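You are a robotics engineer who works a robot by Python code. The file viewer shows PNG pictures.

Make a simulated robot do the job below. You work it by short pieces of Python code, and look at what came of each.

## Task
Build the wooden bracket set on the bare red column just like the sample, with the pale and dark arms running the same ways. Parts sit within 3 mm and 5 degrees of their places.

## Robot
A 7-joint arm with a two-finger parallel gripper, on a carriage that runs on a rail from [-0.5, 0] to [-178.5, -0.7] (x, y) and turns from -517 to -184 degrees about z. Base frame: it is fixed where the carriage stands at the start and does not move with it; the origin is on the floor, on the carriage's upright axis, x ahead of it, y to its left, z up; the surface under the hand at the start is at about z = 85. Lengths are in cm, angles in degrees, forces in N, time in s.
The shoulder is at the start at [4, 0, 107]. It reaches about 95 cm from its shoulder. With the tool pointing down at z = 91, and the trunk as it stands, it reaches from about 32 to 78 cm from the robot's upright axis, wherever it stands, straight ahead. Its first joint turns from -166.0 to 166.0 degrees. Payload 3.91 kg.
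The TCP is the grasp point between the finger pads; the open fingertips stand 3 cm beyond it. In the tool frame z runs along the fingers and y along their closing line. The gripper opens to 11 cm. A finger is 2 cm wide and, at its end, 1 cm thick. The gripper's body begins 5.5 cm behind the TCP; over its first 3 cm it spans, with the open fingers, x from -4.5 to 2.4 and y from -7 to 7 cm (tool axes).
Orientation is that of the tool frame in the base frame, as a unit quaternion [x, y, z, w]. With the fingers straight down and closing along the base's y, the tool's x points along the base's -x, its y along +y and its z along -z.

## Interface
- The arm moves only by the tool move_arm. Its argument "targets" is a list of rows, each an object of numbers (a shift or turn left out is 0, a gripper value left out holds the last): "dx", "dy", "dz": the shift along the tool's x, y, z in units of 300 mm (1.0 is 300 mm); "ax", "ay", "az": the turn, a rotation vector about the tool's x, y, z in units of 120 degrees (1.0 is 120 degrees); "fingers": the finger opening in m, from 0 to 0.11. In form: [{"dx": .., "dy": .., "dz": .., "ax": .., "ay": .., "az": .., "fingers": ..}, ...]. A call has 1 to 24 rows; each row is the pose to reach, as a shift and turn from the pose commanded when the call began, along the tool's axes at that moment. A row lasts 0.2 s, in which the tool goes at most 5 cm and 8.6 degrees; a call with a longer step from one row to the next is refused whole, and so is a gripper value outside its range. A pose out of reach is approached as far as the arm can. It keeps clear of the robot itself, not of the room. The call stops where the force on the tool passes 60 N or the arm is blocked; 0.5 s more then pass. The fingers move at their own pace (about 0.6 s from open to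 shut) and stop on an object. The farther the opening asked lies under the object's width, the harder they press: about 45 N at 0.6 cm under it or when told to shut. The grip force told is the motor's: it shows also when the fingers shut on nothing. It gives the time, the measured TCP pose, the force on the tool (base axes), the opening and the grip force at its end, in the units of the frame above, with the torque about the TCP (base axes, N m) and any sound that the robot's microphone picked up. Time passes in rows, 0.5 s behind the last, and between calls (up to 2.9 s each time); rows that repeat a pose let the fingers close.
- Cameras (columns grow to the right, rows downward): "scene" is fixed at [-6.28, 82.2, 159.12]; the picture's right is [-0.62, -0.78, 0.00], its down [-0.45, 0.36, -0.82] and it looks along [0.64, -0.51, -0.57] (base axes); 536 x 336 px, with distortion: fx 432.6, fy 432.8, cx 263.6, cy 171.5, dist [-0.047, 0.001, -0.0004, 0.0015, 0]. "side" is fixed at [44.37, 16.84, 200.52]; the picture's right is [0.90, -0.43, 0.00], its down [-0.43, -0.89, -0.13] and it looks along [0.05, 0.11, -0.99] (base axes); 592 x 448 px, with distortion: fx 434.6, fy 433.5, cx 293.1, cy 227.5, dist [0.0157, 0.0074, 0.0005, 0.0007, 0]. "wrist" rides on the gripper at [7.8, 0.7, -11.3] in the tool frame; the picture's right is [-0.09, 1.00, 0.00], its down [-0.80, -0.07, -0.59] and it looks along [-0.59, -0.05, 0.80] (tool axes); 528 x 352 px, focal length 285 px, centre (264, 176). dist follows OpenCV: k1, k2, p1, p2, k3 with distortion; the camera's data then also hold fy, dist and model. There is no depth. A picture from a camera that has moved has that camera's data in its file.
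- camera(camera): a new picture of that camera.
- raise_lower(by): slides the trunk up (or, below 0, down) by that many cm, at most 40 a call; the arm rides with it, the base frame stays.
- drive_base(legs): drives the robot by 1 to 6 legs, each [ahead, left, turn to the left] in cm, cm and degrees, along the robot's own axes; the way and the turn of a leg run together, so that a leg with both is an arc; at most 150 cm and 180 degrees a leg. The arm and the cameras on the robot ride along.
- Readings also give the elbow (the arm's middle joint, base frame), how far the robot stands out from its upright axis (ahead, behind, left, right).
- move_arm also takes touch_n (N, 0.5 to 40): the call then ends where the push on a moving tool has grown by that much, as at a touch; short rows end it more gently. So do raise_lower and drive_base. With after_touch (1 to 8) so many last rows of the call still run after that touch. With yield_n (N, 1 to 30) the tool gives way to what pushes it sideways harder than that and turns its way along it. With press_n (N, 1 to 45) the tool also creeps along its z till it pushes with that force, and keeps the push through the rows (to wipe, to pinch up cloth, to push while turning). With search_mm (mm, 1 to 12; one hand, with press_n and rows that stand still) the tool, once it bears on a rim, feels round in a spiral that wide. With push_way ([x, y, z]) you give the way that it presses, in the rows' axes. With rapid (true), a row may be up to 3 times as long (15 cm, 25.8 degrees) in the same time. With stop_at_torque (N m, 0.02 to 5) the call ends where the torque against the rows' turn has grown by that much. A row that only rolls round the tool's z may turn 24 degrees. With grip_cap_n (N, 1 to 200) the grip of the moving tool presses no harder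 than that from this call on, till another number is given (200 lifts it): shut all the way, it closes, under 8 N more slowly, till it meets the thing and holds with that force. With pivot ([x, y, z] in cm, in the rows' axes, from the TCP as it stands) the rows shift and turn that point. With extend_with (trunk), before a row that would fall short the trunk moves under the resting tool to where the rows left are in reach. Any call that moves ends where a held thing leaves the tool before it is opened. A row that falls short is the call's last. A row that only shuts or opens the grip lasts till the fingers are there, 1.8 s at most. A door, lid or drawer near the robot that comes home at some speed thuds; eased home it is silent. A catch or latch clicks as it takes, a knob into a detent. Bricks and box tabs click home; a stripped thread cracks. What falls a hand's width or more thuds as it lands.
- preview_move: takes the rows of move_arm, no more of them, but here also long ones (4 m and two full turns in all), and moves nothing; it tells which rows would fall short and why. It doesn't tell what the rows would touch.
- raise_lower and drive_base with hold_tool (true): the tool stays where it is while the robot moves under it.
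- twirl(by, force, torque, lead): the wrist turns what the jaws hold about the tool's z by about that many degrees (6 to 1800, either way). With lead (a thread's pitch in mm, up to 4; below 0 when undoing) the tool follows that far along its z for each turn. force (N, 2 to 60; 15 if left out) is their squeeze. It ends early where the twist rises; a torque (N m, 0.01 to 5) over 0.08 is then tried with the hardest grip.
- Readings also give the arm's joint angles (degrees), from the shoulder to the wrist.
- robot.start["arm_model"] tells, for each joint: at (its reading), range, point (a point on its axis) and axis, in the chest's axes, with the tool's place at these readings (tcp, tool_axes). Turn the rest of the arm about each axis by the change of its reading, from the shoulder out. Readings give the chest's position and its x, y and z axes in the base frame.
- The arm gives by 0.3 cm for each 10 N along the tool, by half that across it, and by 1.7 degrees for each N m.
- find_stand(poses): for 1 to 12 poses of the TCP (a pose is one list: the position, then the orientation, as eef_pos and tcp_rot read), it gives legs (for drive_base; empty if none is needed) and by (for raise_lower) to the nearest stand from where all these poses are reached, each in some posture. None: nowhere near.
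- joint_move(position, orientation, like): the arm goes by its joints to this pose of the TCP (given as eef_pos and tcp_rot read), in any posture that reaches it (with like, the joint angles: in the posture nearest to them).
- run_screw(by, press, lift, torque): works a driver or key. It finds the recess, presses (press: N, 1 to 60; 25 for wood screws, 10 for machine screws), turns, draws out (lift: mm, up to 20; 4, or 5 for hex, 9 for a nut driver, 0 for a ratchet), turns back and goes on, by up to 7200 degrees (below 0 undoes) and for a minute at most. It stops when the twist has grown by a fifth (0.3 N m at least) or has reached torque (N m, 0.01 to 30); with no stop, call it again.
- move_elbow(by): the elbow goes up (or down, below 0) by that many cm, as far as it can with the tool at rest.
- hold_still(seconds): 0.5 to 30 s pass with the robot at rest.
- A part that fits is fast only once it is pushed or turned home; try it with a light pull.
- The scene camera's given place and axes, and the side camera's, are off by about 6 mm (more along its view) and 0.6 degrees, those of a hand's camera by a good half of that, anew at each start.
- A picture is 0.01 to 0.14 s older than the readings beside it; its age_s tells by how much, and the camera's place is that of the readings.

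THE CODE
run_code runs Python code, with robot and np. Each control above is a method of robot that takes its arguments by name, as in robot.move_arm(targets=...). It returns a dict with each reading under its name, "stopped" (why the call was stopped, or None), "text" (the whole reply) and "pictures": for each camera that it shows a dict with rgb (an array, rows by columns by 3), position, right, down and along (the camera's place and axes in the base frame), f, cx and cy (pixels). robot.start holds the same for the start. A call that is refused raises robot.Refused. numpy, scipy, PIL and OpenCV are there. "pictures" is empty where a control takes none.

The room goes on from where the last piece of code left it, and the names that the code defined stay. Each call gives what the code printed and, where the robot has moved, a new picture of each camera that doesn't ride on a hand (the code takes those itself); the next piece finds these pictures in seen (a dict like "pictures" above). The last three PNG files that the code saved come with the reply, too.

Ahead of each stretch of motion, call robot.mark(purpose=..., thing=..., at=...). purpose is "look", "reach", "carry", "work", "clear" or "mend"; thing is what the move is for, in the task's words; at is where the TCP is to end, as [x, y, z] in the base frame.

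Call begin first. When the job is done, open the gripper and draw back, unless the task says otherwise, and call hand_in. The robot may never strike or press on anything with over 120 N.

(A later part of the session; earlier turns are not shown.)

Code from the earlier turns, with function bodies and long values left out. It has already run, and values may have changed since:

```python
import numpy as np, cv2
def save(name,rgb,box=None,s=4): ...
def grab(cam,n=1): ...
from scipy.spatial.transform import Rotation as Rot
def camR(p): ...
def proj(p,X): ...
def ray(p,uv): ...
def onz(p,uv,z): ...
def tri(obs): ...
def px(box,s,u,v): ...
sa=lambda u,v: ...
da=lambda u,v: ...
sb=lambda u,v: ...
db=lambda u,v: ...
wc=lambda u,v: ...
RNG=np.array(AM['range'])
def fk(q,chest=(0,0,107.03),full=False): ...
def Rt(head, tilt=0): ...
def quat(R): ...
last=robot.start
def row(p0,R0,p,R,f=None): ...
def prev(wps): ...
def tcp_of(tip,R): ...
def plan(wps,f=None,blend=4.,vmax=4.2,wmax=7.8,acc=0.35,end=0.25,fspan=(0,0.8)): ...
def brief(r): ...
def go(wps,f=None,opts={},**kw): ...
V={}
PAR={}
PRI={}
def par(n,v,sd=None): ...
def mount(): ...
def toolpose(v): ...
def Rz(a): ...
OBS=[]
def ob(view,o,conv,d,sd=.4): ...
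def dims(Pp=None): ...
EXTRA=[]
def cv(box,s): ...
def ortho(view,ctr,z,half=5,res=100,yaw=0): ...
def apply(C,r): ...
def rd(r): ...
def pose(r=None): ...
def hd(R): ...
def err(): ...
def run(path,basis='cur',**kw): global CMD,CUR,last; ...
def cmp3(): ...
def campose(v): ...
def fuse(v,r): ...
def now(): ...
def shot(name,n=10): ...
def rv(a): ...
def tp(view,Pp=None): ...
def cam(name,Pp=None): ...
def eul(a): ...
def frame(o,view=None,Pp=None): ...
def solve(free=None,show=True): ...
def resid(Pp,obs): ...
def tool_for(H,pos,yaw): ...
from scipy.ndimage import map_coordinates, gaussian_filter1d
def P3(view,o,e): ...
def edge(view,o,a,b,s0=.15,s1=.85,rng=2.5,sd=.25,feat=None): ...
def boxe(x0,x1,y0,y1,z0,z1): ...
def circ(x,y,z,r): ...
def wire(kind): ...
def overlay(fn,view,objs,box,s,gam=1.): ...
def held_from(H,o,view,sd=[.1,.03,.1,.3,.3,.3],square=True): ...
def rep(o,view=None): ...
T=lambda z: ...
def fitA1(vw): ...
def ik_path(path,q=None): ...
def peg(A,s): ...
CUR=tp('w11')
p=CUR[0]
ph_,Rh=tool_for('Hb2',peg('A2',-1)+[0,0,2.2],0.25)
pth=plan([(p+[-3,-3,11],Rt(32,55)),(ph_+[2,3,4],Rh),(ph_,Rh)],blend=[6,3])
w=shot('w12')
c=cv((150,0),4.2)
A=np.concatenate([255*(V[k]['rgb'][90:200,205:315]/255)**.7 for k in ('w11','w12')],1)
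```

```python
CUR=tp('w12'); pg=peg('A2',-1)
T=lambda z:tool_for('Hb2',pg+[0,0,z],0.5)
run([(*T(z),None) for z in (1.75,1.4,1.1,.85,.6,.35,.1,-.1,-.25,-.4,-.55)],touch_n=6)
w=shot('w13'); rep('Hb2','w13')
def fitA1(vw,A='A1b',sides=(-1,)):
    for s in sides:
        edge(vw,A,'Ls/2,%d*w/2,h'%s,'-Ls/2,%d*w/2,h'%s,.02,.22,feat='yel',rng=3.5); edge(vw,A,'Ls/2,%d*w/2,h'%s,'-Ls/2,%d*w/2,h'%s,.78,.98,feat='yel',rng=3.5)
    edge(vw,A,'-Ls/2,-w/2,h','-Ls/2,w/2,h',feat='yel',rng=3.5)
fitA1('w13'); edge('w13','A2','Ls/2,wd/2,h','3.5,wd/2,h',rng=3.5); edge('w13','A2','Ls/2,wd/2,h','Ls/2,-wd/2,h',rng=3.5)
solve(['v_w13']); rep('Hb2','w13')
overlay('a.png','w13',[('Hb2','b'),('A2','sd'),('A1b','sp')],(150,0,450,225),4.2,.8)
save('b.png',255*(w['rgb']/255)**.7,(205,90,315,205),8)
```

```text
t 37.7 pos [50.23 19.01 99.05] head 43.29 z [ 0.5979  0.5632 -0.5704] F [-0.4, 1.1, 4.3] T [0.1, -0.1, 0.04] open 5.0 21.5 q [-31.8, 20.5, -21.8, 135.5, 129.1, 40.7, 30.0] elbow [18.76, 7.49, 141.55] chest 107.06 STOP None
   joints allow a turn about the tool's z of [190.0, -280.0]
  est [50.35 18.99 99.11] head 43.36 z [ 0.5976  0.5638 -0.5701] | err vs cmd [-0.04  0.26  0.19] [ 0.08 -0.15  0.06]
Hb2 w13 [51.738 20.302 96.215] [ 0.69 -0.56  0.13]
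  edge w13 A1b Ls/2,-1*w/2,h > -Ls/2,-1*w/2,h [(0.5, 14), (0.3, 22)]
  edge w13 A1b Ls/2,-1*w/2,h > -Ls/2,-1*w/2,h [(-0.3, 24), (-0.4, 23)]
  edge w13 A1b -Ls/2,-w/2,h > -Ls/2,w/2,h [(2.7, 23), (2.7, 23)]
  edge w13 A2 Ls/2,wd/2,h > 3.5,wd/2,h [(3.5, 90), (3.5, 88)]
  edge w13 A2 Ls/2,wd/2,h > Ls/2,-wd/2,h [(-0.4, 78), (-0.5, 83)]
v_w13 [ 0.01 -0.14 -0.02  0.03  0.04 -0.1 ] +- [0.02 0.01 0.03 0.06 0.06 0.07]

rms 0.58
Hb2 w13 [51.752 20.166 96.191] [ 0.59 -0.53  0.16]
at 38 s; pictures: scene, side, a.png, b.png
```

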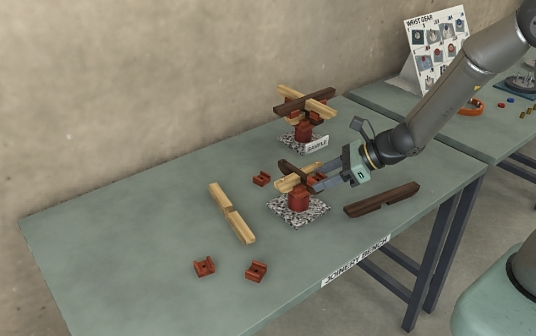

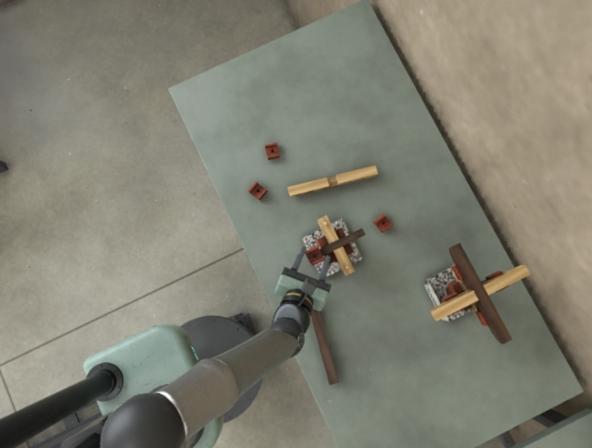

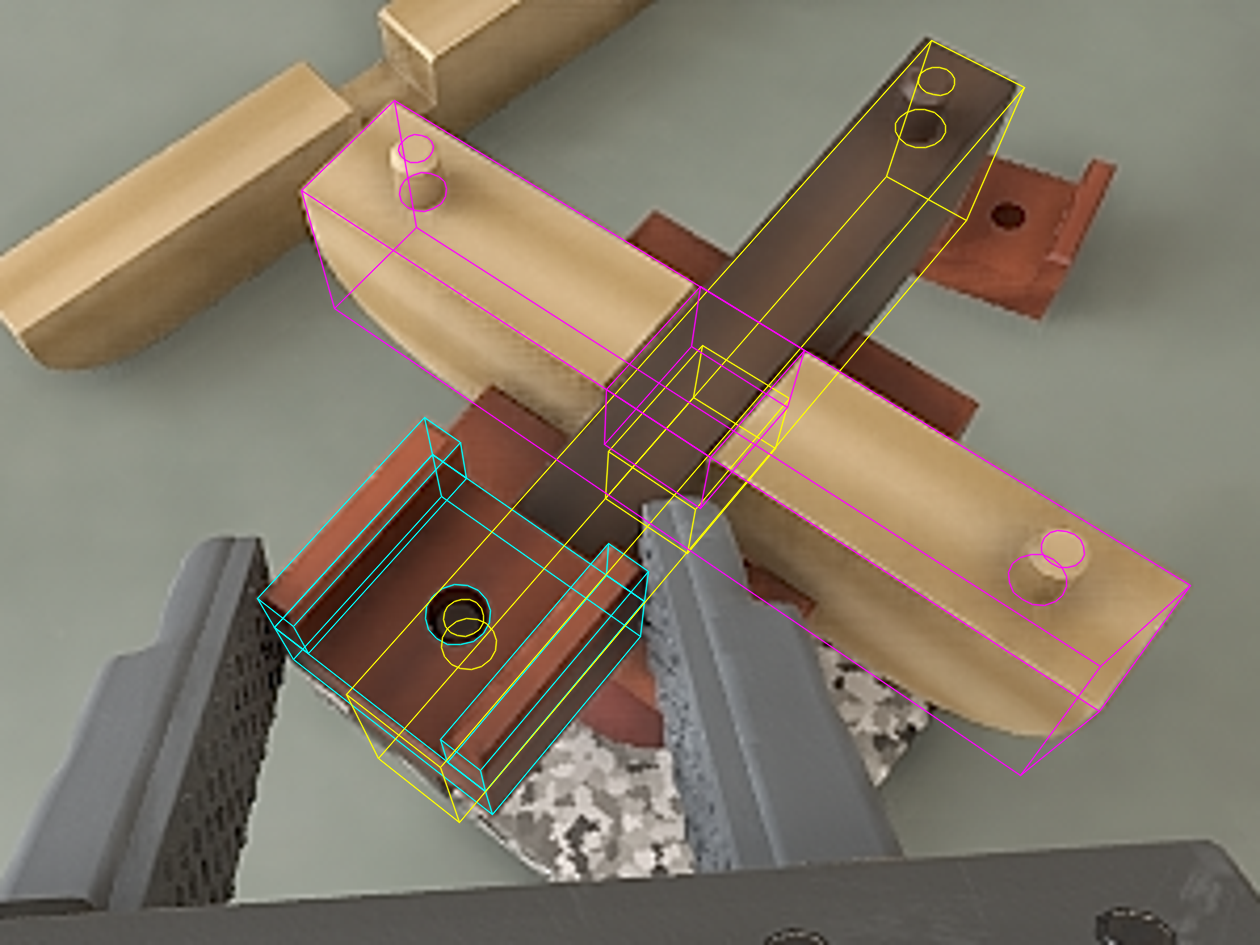

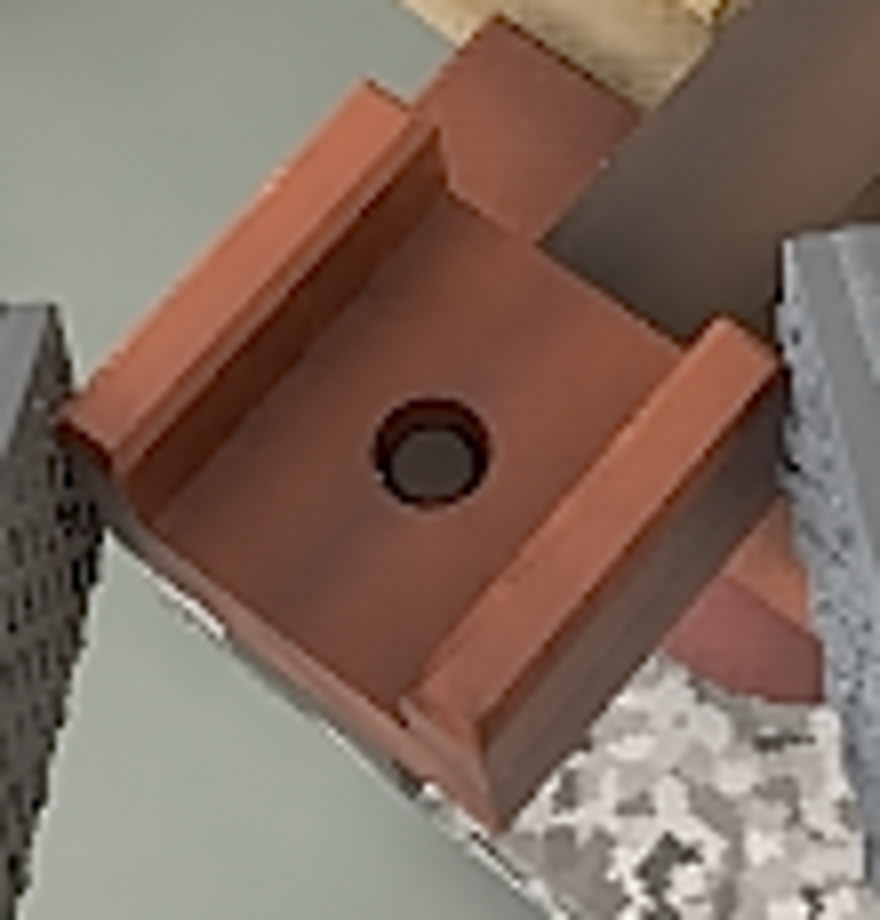

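```python
c=cam('w1'); tt,RR=tp('w1')
for u in ((172,562),(1097,502),(70,695),(1197,632),(1320,800),(0,812)):
    d=RR.T@ray(c,px((0,0),2.5,*u)); o=RR.T@(c['position']-tt); print((o+d*(2.4-o[0])/d[0]).round(1))
OBS[:]=[o for o in OBS if o[:2]!=('w13','A2')]
CUR=tp('w13'); p,R_=CUR
t,Ro=frame('b1'); Rg=Rt(PAR['b1'][2]+90); g=t+[0,0,3.35]
r=prev([(p+[0,0,5],R_),(g+[-2,0,16],Rt(96,5)),(g+[0,0,4],Rg),(g,Rg)])
if 'every row' in r['text']:
    robot.mark(purpose='clear',thing='small block',at=(p+[0,0,5]).round(1).tolist())
    run([(p+[0,0,.2],R_,6.8)]+plan([(p+[0,0,5],R_)],acc=.4,end=.5))
    robot.mark(purpose='reach',thing='second small block',at=g.round(1).tolist())
    go([(g+[0,0,16],Rt(98,3)),(g+[0,0,4],Rg)],f=5.4,blend=4)
    w=shot('w14'); overlay('a.png','w14',[('b1','b')],(0,0,528,352),2.5)
```

```text
[ 2.4 -5.2 -5.7]
[ 2.4  5.3 -5.8]
[ 2.4 -5.2 -7.5]
[ 2.4  5.3 -7.5]
[ 2.4  5.3 -9. ]
[ 2.4 -5.1 -8.6]
every row is in reach
t 38.9 pos [ 50.37  18.91 103.81] head 43.36 z [ 0.5941  0.5589 -0.5785] F [-0.3, 0.0, 0.7] T [0.01, 0.01, 0.0] open 6.79 0.1 q [-31.2, 12.9, -20.5, 133.8, 119.5, 33.2, 39.9] elbow [14.74, 4.99, 143.24] chest 107.05 STOP None
   joints allow a turn about the tool's z of [130.0, -220.0]
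  est [ 50.41  18.97 103.85] head 43.32 z [ 0.5945  0.5594 -0.5776] | err vs cmd [ 0.02  0.24 -0.07] [-0.31  0.2   0.02]
15 rows
t 42.4 pos [72.56 20.32 92.26] head 102.09 z [-0.0021  0.0069 -1.    ] F [-0.6, 0.2, -0.3] T [0.02, 0.0, 0.0] open 5.4 0.1 q [-26.2, 67.2, -29.3, 42.4, 28.4, 75.2, 84.0] elbow [37.61, 14.57, 118.66] chest 107.03 STOP None
   joints allow a turn about the tool's z of [90.0, -270.0]
  est [72.58 20.31 92.18] head 102.14 z [-0.0023  0.0089 -1.    ] | err vs cmd [-0.07  0.16 -0.19] [0.2  0.33 0.1 ]
at 42 s; pictures: scene, side, a.png
```

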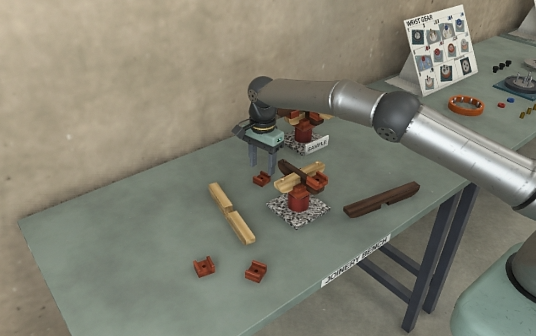

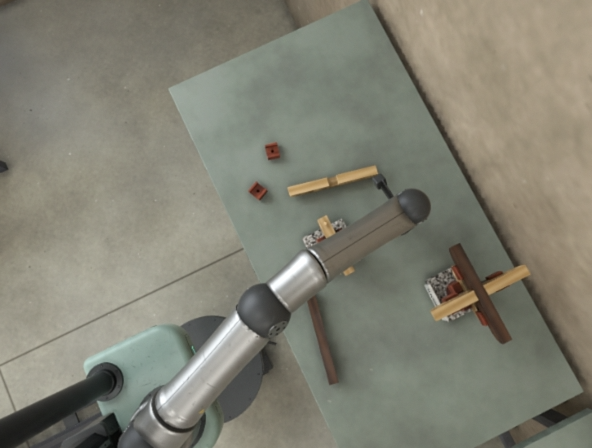

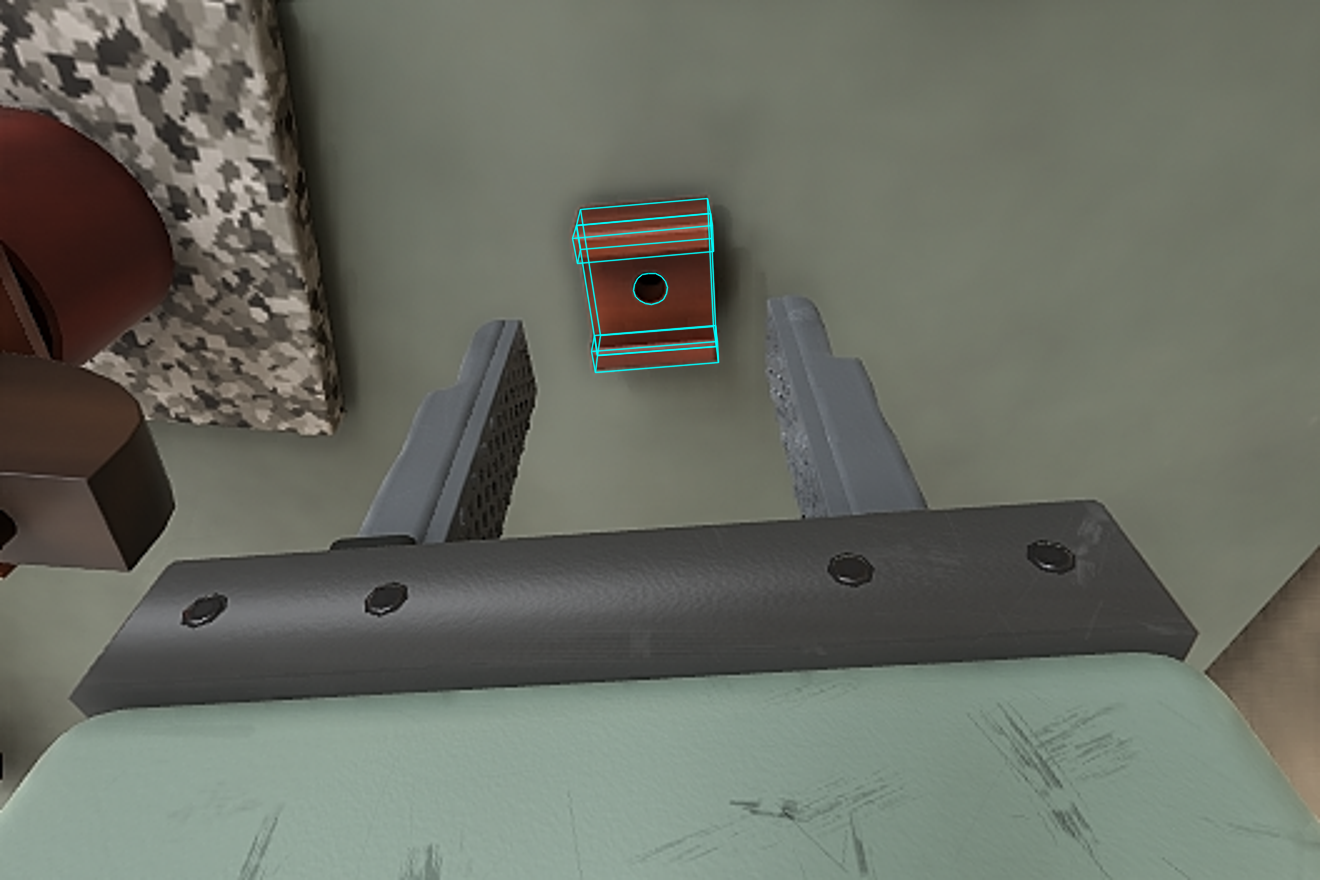

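```python
print((proj(cam('w14'),[P3(None,'A2','Ls/2,wd/2,h'),P3(None,'A2','Ls/2,-wd/2,h')])+.5)*2.5)
def hole(view,o,sd=.3):
    c=cam(view); t,R=frame(o,view); a=np.linspace(0,2*np.pi,40,endpoint=False); img=c['rgb'][...,0]; bf=PAR['bf'][0]
    U=lambda r:proj(c,t+np.stack([r*np.cos(a),r*np.sin(a),0*a+bf],1)@R.T)
    Ui,Uo=U(.37),U(.49); best=None; L=np.log(img+8)
    for du in np.arange(-4,4.01,.2):
        for dv in np.arange(-4,4.01,.2):
            s=(map_coordinates(L,[Uo[:,1]+dv,Uo[:,0]+du],order=1)-map_coordinates(L,[Ui[:,1]+dv,Ui[:,0]+du],order=1)).mean()
            if best is None or s>best[0]: best=(s,du,dv)
    print('  hole',np.round(best,2)); ob(view,o,lambda u,v:np.array([u,v]),{'0,0,bf':proj(c,t+R@[0,0,bf])[0]+best[1:]},sd)
def blockfit(view,o,held=False,rng=3):
    # silhouette edges of a block, chosen by the camera's side
    t,R=frame(o,view); cl=R.T@(cam(view)['position']-t); hole(view,o)
    if abs(cl[1])>abs(cl[0]):
        s=int(np.sign(cl[1]))
        edge(view,o,'-bl/2,%d*bw/2,0'%s,'bl/2,%d*bw/2,0'%s,feat='red',rng=rng); edge(view,o,'-bl/2,%d*bw/2,bh-.07'%-s,'bl/2,%d*bw/2,bh-.07'%-s,feat='red',rng=rng)
        for k in (-1,1): edge(view,o,'%d*bl/2,%d*bw/2,bh-.07'%(k,s),'%d*bl/2,%d*bc/2,bh-.07'%(k,s),feat='red',rng=rng,sd=.4)
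    else:
        s=int(np.sign(cl[0]))
        edge(view,o,'%d*bl/2,-bw/2,0'%s,'%d*bl/2,bw/2,0'%s,feat='red',rng=rng); edge(view,o,'%d*bl/2,-bc/2,bf'%-s,'%d*bl/2,bc/2,bf'%-s,feat='red',rng=rng)
        for k in (-1,1): edge(view,o,'%d*bl/2,%d*bw/2,bh-.07'%(s,k),'%d*bl/2,%d*bw/2,bh-.07'%(-s,k),.05,.95,feat='red',rng=rng)
blockfit('w14','b1'); solve(['b1','v_w14'])
CUR=tp('w14')
t,Ro=frame('b1'); Rg=Rt(PAR['b1'][2]+90); g=t+[0,0,3.3]
run(plan([(g,Rg)],f=5.0,vmax=2.5)+[(g,Rg,5.0),(g,Rg,0)],grip_cap_n=25)
w=shot('w15'); held_from('Hb1','b1','w15',[.08,.04,.04,.4,.2,.2],square=False)
PAR['Hb1'][1]=0; PAR['Hb1'][3]=-90; PRI['Hb1'][0][:]=PAR['Hb1']
blockfit('w15','Hb1'); solve(['Hb1']); rep('Hb1','w15')
overlay('a.png','w15',[('Hb1','b')],(190,80,330,200),8,.8)
```

```text
[[ 90.19543712 488.70139481]
 [132.32167624 579.08770199]]
  hole [ 1.24 -0.2  -0.6 ]
  edge w14 b1 -bl/2,1*bw/2,0 > bl/2,1*bw/2,0 [(-0.9, 13), (-0.8, 12)]
  edge w14 b1 -bl/2,-1*bw/2,bh-.07 > bl/2,-1*bw/2,bh-.07 [(-0.5, 17), (-0.4, 18)]
  edge w14 b1 -1*bl/2,1*bw/2,bh-.07 > -1*bl/2,1*bc/2,bh-.07 [(0.5, 25), (0.3, 22)]
  edge w14 b1 1*bl/2,1*bw/2,bh-.07 > 1*bl/2,1*bc/2,bh-.07 [(0.4, 18), (0.4, 16)]
b1 [72.63 20.33 12.08] +- [0.01 0.01 0.18]
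v_w14 [ 0.03 -0.04 -0.01 -0.01 -0.   -0.  ] +- [0.01 0.02 0.03 0.06 0.06 0.06]

rms 0.6
t 44.5 pos [72.73 20.23 88.17] head 102.18 z [-0.001  -0.0044 -1.    ] F [0.2, 0.5, 0.2] T [0.0, 0.0, -0.03] open 3.32 22.5 q [-26.3, 70.2, -28.9, 42.9, 28.3, 71.9, 84.0] elbow [37.77, 14.86, 116.74] chest 107.03 STOP None
   mean force [0.19, 0.11, -0.31]
   joints allow a turn about the tool's z of [90.0, -270.0]
  est [72.71 20.23 88.25] head 102.16 z [-0.0007 -0.0045 -1.    ] | err vs cmd [ 0.01  0.04 -0.11] [-0.07  0.37  0.17]
in hand [ 0.12 -0.05  3.38] [-90.07  -0.09   0.24]
  hole [1.09 0.   1.  ]
  edge w15 Hb1 -bl/2,1*bw/2,0 > bl/2,1*bw/2,0 [(0.6, 14), (0.5, 14)]
  edge w15 Hb1 -bl/2,-1*bw/2,bh-.07 > bl/2,-1*bw/2,bh-.07 [(1.5, 12), (1.4, 14)]
  edge w15 Hb1 -1*bl/2,1*bw/2,bh-.07 > -1*bl/2,1*bc/2,bh-.07 [(1.0, 25), (1.0, 25)]
  edge w15 Hb1 1*bl/2,1*bw/2,bh-.07 > 1*bl/2,1*bc/2,bh-.07 [(0.2, 16), (0.7, 13)]
Hb1 [  0.12  -0.01   3.27 -89.74  -0.13   0.24] +- [0.02 0.01 0.04 0.34 0.2  0.2 ]

rms 0.58
Hb1 w15 [72.664 20.338 84.977] [12.42 -0.03 -0.  ]
at 45 s; pictures: scene, side, a.png
```

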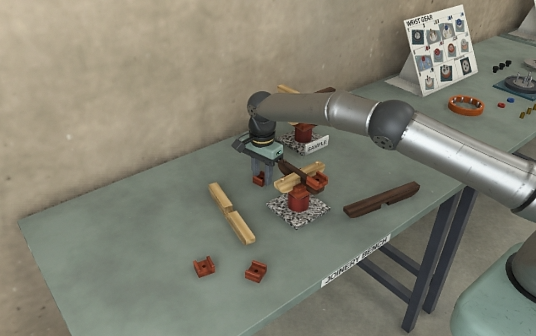

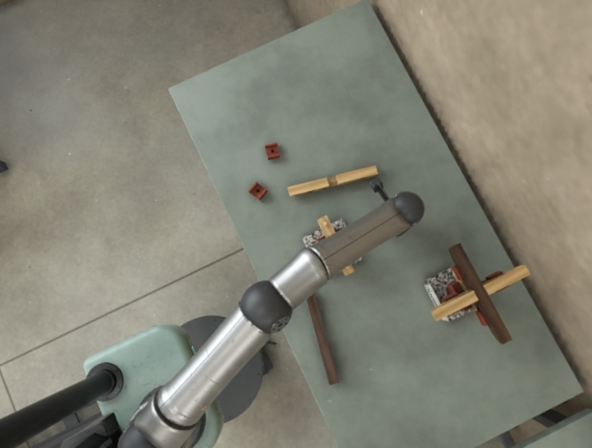

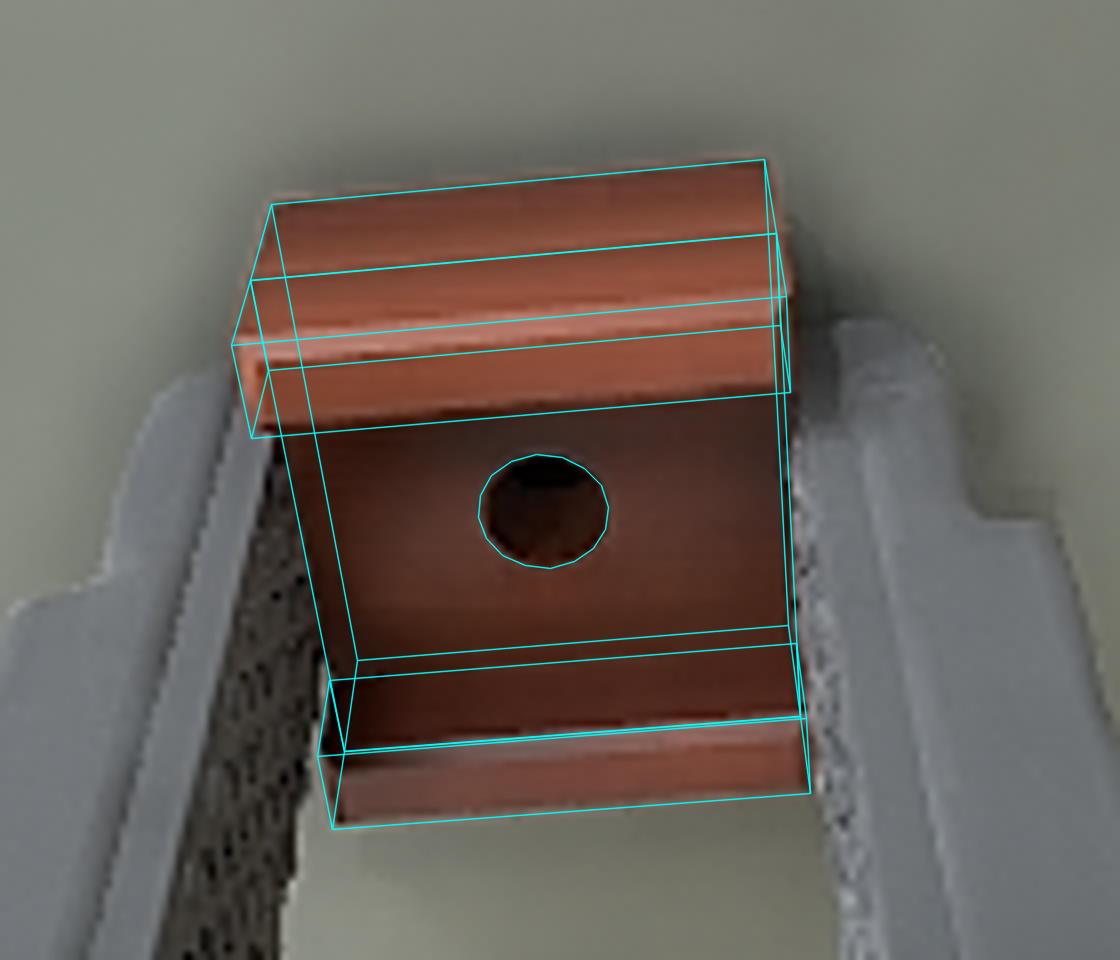

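```python
CUR=tp('w15'); p,R_=CUR
ph_,Rh=tool_for('Hb1',peg('A2',1)+[0,0.05,2.2],0.5); print(ph_,hd(Rh))
robot.mark(purpose='carry',thing='second small block',at=(ph_-[0,0,2.2]).round(1).tolist())
go([([p[0]-.5,p[1],103.5],Rt(96)),([ph_[0],ph_[1],103.5],Rh),(ph_,Rh)],blend=[4,2],opts=dict(basis='cmd'))
par('B2',np.r_[peg('A2',-1)[:2],0.6,96.41],[.1,.1,2,.02])
w=shot('w16'); overlay('a.png','w16',[('Hb1','b'),('A2','sd'),('A1b','sp'),('B2','b')],(10,0,330,235),4,.8); save('b.png',255*(w['rgb']/255)**.75,(10,0,330,235),4)
```

```text
[ 63.3624116   20.15349992 101.88641607] 90.24068691985785
9 rows
t 46.7 pos [ 63.19  20.11 101.64] head 90.16 z [-0.0113 -0.0085 -0.9999] F [0.7, 0.6, -0.7] T [0.02, 0.05, -0.02] open 3.32 22.9 q [-38.9, 46.6, -36.2, 70.8, 26.4, 71.5, 92.9] elbow [28.46, 16.87, 130.83] chest 106.99 STOP None
   joints allow a turn about the tool's z of [90.0, -300.0]
  est [ 63.21  20.16 101.68] head 90.07 z [-0.0112 -0.0093 -0.9999] | err vs cmd [-0.16  0.01 -0.2 ] [-0.29  0.52 -0.17]
at 47 s; pictures: scene, side, a.png, b.png
```

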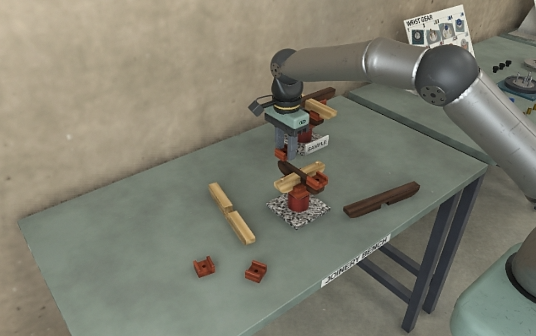

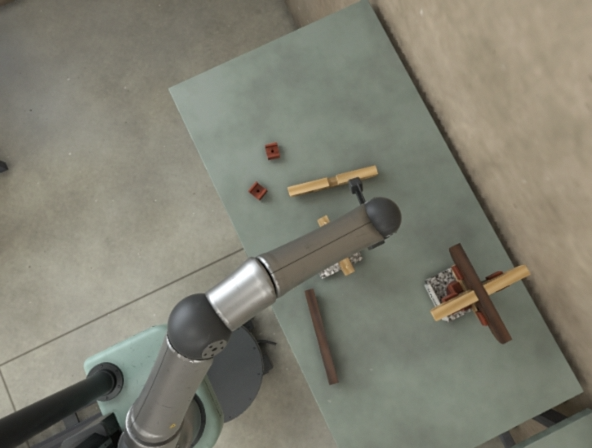

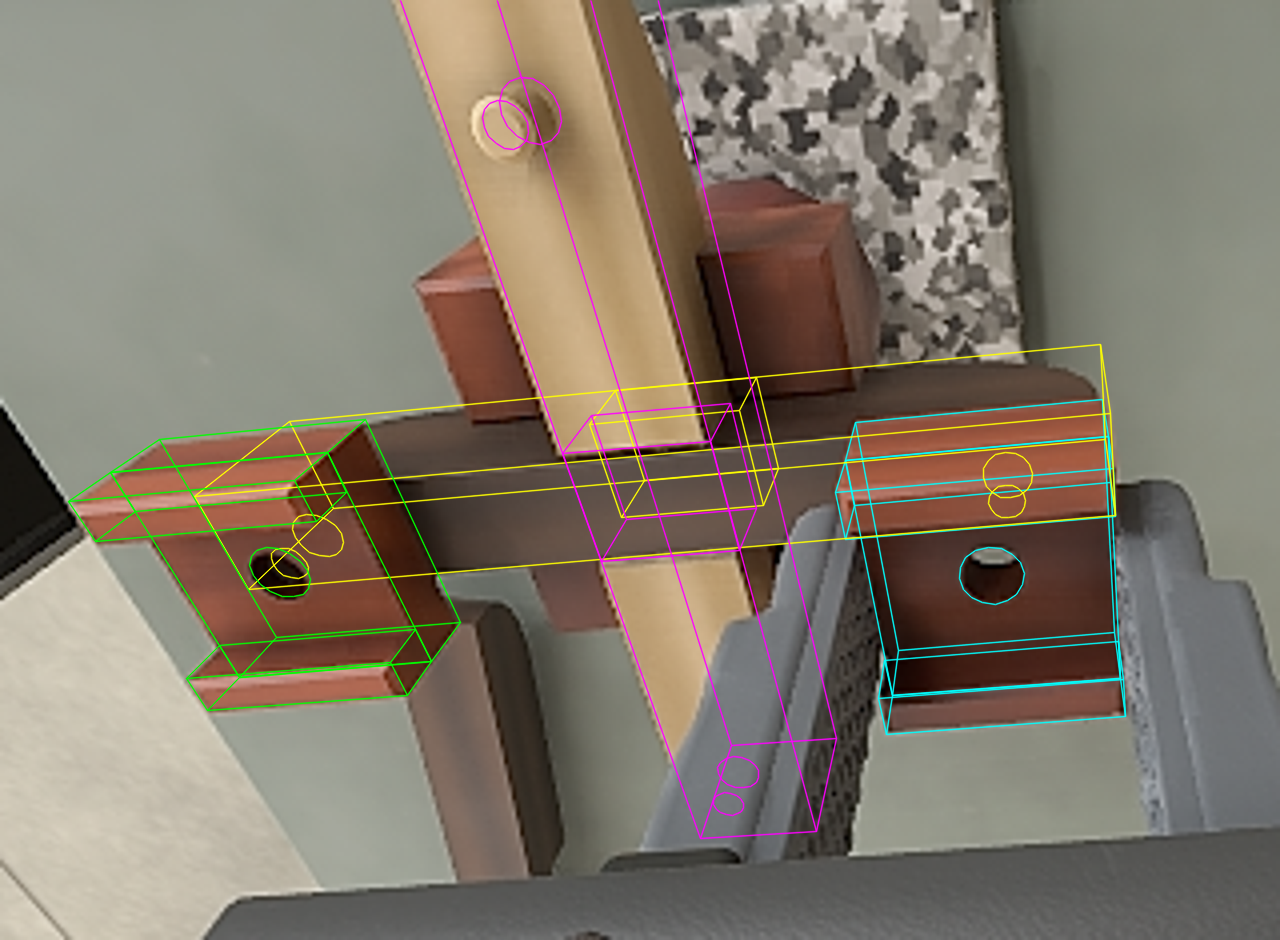

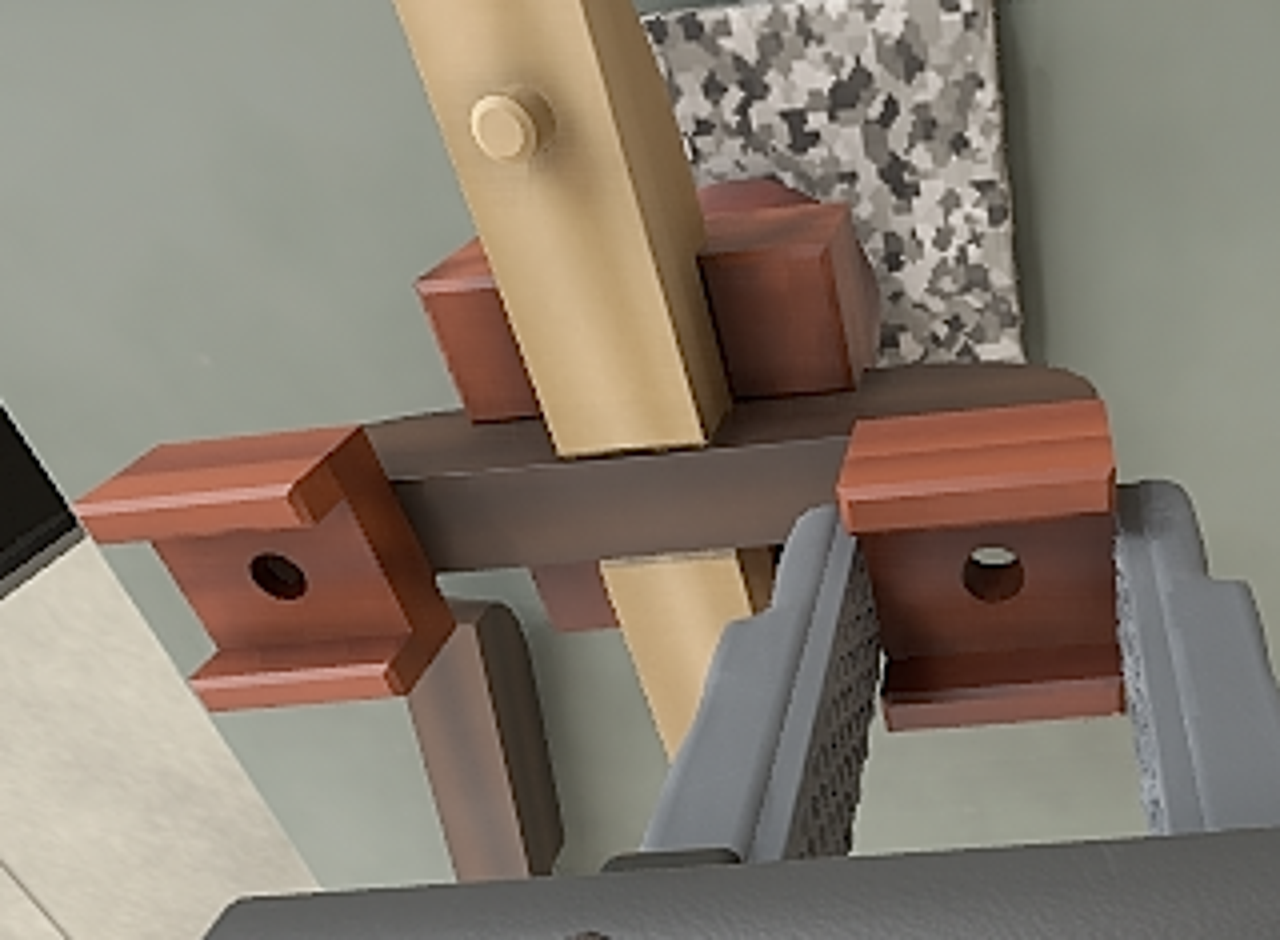

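```python
c=cv((10,0),4)
par('A2b',[*PAR['A2'][:2],93.38,PAR['A2'][2],0,0],[.06,.06,.04,.6,.3,.2]); par('A1c',PAR['A1b'].copy(),[.04,.05,.3,.02])
par('B2',np.r_[peg('A2',-1)[:2],0.6,96.41],[.1,.1,2,.15])
ob('w16','cap',c,{'-cs_/2,cs_/2,ct':(413,286),'cs_/2,cs_/2,cb':(849,202),'-cs_/2,cx_/2,ct':(470,423),'cs_/2,cx_/2,ct':(856,391),'-cs_/2,-cs_/2,ct':(555,633)})
ob('w16','A1c',c,{'po,0,h+ph':(498,129),'nw/2,w/2,h':(557,458),'nw/2,-w/2,h':(705,445),'-nw/2,w/2,h':(600,564),'-nw/2,-w/2,h':(736,552)})
ob('w16','B2',c,{'0,0,bf':(278,575),'-bl/2,bw/2,0':(160,444),'bl/2,bw/2,0':(362,425),'-bl/2,bw/2,bh':(72,506),'-bl/2,-bw/2,bh':(208,712),'bl/2,-bw/2,bh':(404,697),'bl/2,-bw/2,0':(456,625),'-bl/2,-bc/2,bh':(187,682)})
ob('w14','A2b',cv((0,0),2.5),{'Ls/2,wd/2,h':(89,477),'Ls/2,-wd/2,h':(128,572)},.8)
edge('w16','A2b','-3.5,-wd/2,h','1,-wd/2,h',.05,.25); edge('w16','A2b','-3.5,wd/2,h','3,wd/2,h',.02,.3); edge('w16','A2b','-3.5,wd/2,h','3,wd/2,h',.77,1)
ob('w16','A2b',c,{'5.5,-wd/2,h':(0,0)}); OBS.pop()
hole('w16','Hb1')
solve(show=['cw','cap','A1c','A2b','B2','Hb1','v_w16','v_w14'])
rep('Hb1','w16'); print(peg('A2b',1),peg('A2b',-1))
overlay('a.png','w16',[('Hb1','b'),('A2b','sd'),('A1c','sp'),('B2','b')],(10,0,330,235),4,.8)
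```

```text
edge w16 A2b -3.5,-wd/2,h > 1,-wd/2,h [(0.3, 49), (0.5, 39)]
  edge w16 A2b -3.5,wd/2,h > 3,wd/2,h [(1.1, 21), (-0.2, 27)]
  edge w16 A2b -3.5,wd/2,h > 3,wd/2,h [(0.0, 44), (-0.2, 32)]
  hole [0.49 0.   3.2 ]
cw [ 0.25 -0.02 -0.3  -0.01  0.11  0.15] +- [0.02 0.03 0.03 0.06 0.06 0.05]
cap [57.52 20.18  0.29] +- [0.02 0.02 0.09]
v_w14 [ 0.01 -0.04  0.01  0.    0.01  0.01] +- [0.02 0.03 0.03 0.06 0.06 0.06]
Hb1 [  0.11  -0.01   3.3  -89.77  -0.12   0.27] +- [0.03 0.02 0.04 0.32 0.2  0.2 ]
B2 [51.67 20.01  0.63 96.25] +- [0.05 0.04 0.27 0.06]
v_w16 [ 0.06  0.05  0.02  0.01  0.   -0.01] +- [0.02 0.02 0.03 0.06 0.06 0.06]
A2b [57.55 20.18 93.37  0.97  0.12 -0.05] +- [0.04 0.03 0.04 0.22 0.26 0.2 ]
A1c [57.52 20.2  90.44 93.39] +- [0.02 0.02 0.21 0.02]
zt 84.87(0.03), w 2.39(0.01), h 3.01(0.03), Ls 14.92(0.03), Ll 23.97(0.04), nw 1.96(0.02), po 5.78(0.01), ph 0.91(0.02), bl 3.37(0.01), bw 3.78(0.01), bf 1.23(0.02), bh 2.15(0.02), bc 2.49(0.02), cs_ 6.75(0.01), cc 2.52(0.05), ct 9.79(0.03), cf 8.50(1.00), fz 2.94(0.03), fw 0.91(0.01), cx_ 1.97(0.03), cb 7.04(0.03), wd 1.77(0.01), nl 2.60(0.04)
rms 0.74
  out ('w1', 'tool', 'fw,3,fz') [-2.   0.1]
  out ('w0', 'sp', 'Ls/2,w/2,h') [1.6 1. ]
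  out ('w6', 'sd', '(Ls/2)*0.2650+(-Ls/2)*0.7350,-wd/2,h') [-0.9  0. ]
  out ('w16', 'Hb1', '0,0,bf') [-0. -3.]
Hb1 w16 [63.223 20.289 98.406] [ 0.29  0.53 -0.25]
[63.33744576 20.27993722 96.36936472] [51.77749164 20.08399791 96.39259338]
at 47 s; pictures: a.png
```

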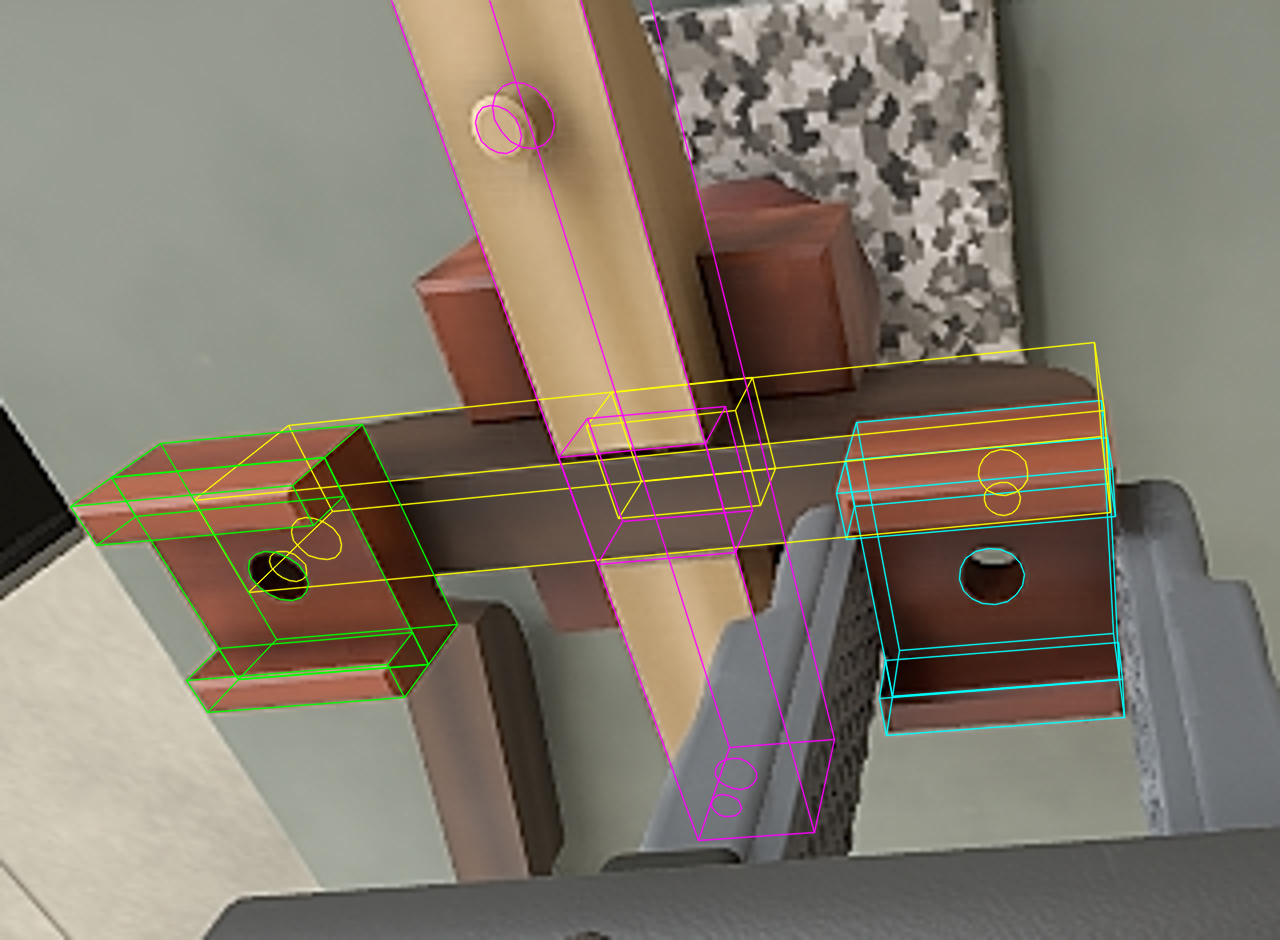

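```python
OBS[:]=[o for o in OBS if o[:2]!=('w16','Hb1')]; solve(['Hb1'])
CUR=tp('w16'); pg=peg('A2b',1); pg[2]=96.39
T=lambda z:tool_for('Hb1',pg+[-0.01,0,z],0.8)
run([(*T(z),None) for z in (1.7,1.4,1.1,.85,.6,.35,.12,-.05,-.2,-.3)],touch_n=3.5)
w=shot('w17'); rep('Hb1','w17')
def fitcap90(vw):
    edge(vw,'cap','-cs_/2,cs_/2,ct-.1','-cs_/2,cx_/2,ct-.1',feat='red',rng=4); edge(vw,'cap','-cs_/2,-cs_/2,ct-.07','-2,-cs_/2,ct-.07',feat='red',rng=4)
    edge(vw,'A1c','6.5,w/2,h','2.5,w/2,h',feat='yel',rng=4); edge(vw,'A1c','nw/2,w/2,h','nw/2,-w/2,h',feat='yel',rng=4)
    edge(vw,'B2','-bl/2,bw/2,0','bl/2,bw/2,0',feat='red',rng=4)
fitcap90('w17'); solve(['v_w17']); rep('Hb1','w17')
overlay('a.png','w17',[('Hb1','b'),('A2b','sd'),('A1c','sp'),('B2','b')],(10,0,330,235),4,.8)
save('b.png',255*(w['rgb']/255)**.7,(205,90,315,205),8)
```

```text
Hb1 [  0.11  -0.01   3.3  -89.75  -0.12   0.24] +- [0.02 0.01 0.03 0.34 0.2  0.2 ]

rms 0.5
t 48.8 pos [ 63.47  20.23 100.22] head 90.65 z [ 0.0071 -0.0014 -1.    ] F [-0.7, 0.0, 0.0] T [-0.02, 0.01, -0.02] open 3.32 22.6 q [-38.8, 47.0, -35.5, 72.5, 27.0, 68.4, 91.9] elbow [28.42, 17.06, 130.87] chest 106.98 STOP stopped in row 8: the force on the tool changed by as much as was asked; the commanded pose now lies on the row's line, as far along as the tool got
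   joints allow a turn about the tool's z of [90.0, -300.0]
   stopped in row 8 the force on the tool changed by as much as was asked; the commanded pose now lies on the row's line, as far along as the tool got
  est [ 63.47  20.21 100.2 ] head 90.60 z [ 0.0064 -0.0013 -1.    ] | err vs cmd [0.01 0.07 0.63] [-0.12  0.04 -0.13]
Hb1 w17 [63.483 20.317 96.899] [ 0.85 -0.48  0.16]
  edge w17 cap -cs_/2,cs_/2,ct-.1 > -cs_/2,cx_/2,ct-.1 [(0.1, 20), (0.2, 18)]
  edge w17 cap -cs_/2,-cs_/2,ct-.07 > -2,-cs_/2,ct-.07 [(0.6, 10), (0.3, 11)]
  edge w17 A1c 6.5,w/2,h > 2.5,w/2,h [(-1.5, 23), (-1.3, 8)]
  edge w17 A1c nw/2,w/2,h > nw/2,-w/2,h [(-0.7, 26), (-0.8, 30)]
  edge w17 B2 -bl/2,bw/2,0 > bl/2,bw/2,0 [(0.5, 22), (0.2, 23)]
v_w17 [-0.06 -0.01 -0.01  0.04 -0.07 -0.02] +- [0.02 0.02 0.03 0.06 0.07 0.06]

rms 1.65
  out ('w17', 'cap', '-cs_/2,(cs_/2)*0.6750+(cx_/2)*0.3250,ct-.1') [-0.7  0. ]
  out ('w17', 'cap', '-cs_/2,(cs_/2)*0.3250+(cx_/2)*0.6750,ct-.1') [-0.8  0. ]
  out ('w17', 'A1c', '(6.5)*0.6750+(2.5)*0.3250,w/2,h') [0.7 0. ]
  out ('w17', 'A1c', 'nw/2,(w/2)*0.6750+(-w/2)*0.3250,h') [0.7 0. ]
  out ('w17', 'A1c', 'nw/2,(w/2)*0.3250+(-w/2)*0.6750,h') [0.8 0. ]
Hb1 w17 [63.428 20.307 96.887] [ 0.83 -0.55  0.2 ]
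at 49 s; pictures: scene, side, a.png, b.png
```

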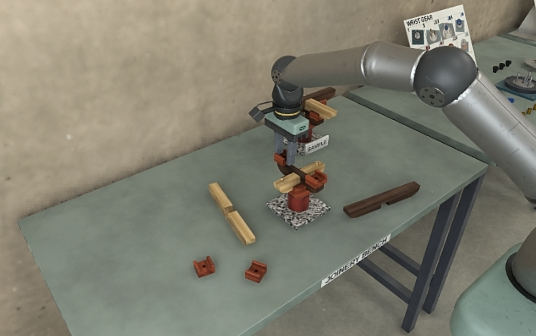

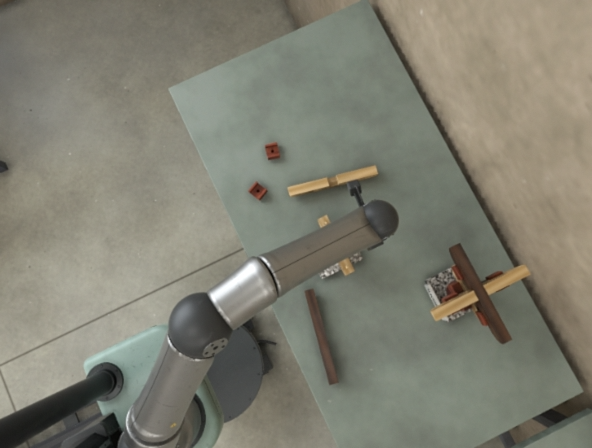

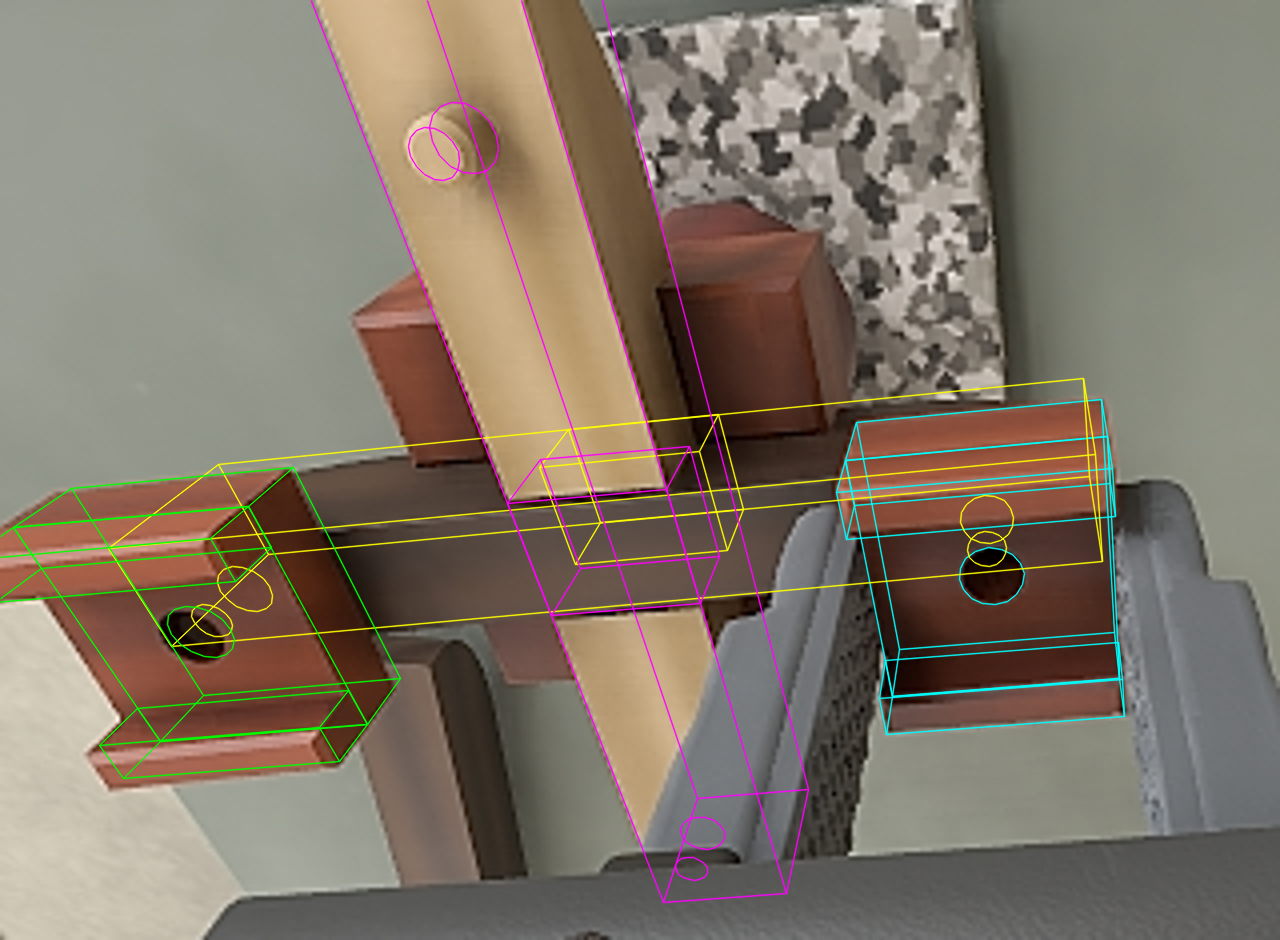

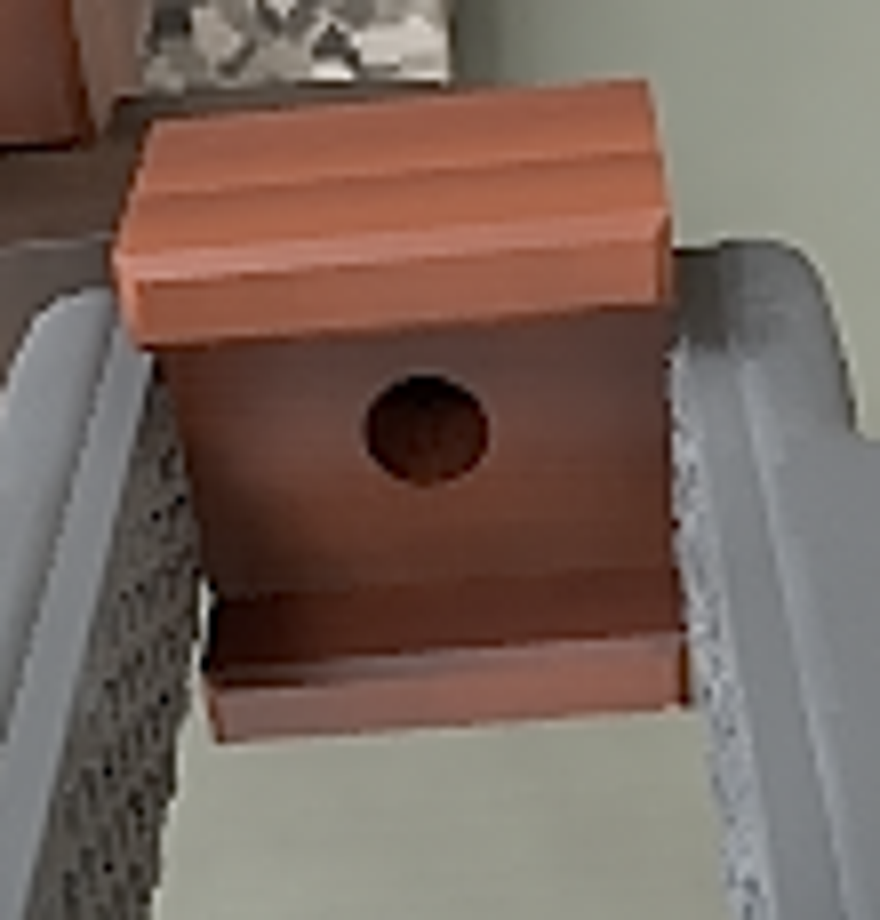

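```python
c=cv((10,0),4)
OBS[:]=[o for o in OBS if o[0]!='w17']
ob('w17','cap',c,{'-cs_/2,cs_/2,ct':(351,318),'cs_/2,cs_/2,cb':(822,231),'-cs_/2,cx_/2,ct':(415,467),'cs_/2,cx_/2,ct':(826,433),'-cs_/2,-cs_/2,ct':(506,685)})
for vw in ('w16','w17'):
    edge(vw,'cap','-cs_/2,cs_/2,ct-.1','-cs_/2,cx_/2,ct-.1',feat='red'); edge(vw,'cap','-cs_/2,-cs_/2,ct-.07','-2,-cs_/2,ct-.07',feat='red')
solve(['v_w17'])
par('B2x',[*PAR['B2'][:2],96.4,0.6,0,0],[.2,.2,.3,2,3,1])
ob('w17','B2x',c,{'0,0,bf':(194,632),'bl/2,bw/2,0':(291,467),'-bl/2,bw/2,0':(64,490),'-bl/2,-bw/2,bh':(110,791),'bl/2,-bw/2,bh':(333,770),'-bl/2,-bc/2,bh':(86,757)})
solve(['B2x']); rep('Hb1','w17'); rep('B2')
save('a.png',255*(w['rgb']/255)**.6,(0,60,300,210),4.5)
S=grab('scene',8); save('b.png',S['rgb'],(260,135,350,215),10)
```

```text
edge w16 cap -cs_/2,cs_/2,ct-.1 > -cs_/2,cx_/2,ct-.1 [(0.5, 21), (0.6, 19)]
  edge w16 cap -cs_/2,-cs_/2,ct-.07 > -2,-cs_/2,ct-.07 [(0.1, 11), (0.0, 12)]
  edge w17 cap -cs_/2,cs_/2,ct-.1 > -cs_/2,cx_/2,ct-.1 [(0.7, 20), (0.7, 18)]
  edge w17 cap -cs_/2,-cs_/2,ct-.07 > -2,-cs_/2,ct-.07 [(0.5, 10), (0.2, 12)]
v_w17 [-0.    0.04  0.    0.02  0.01  0.01] +- [0.02 0.02 0.03 0.06 0.06 0.06]

rms 0.9
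B2x [51.97 20.2  96.74  1.07  0.51 -2.32] +- [0.07 0.04 0.07 0.42 0.56 0.58]

rms 0.96
  out ('w17', 'B2x', '0,0,bf') [-0.2  1.1]
Hb1 w17 [63.481 20.354 96.901] [ 0.86 -0.47  0.18]
B2 None [51.667 20.008 96.247] [0.63 0.   0.  ]
at 49 s; pictures: a.png, b.png
```

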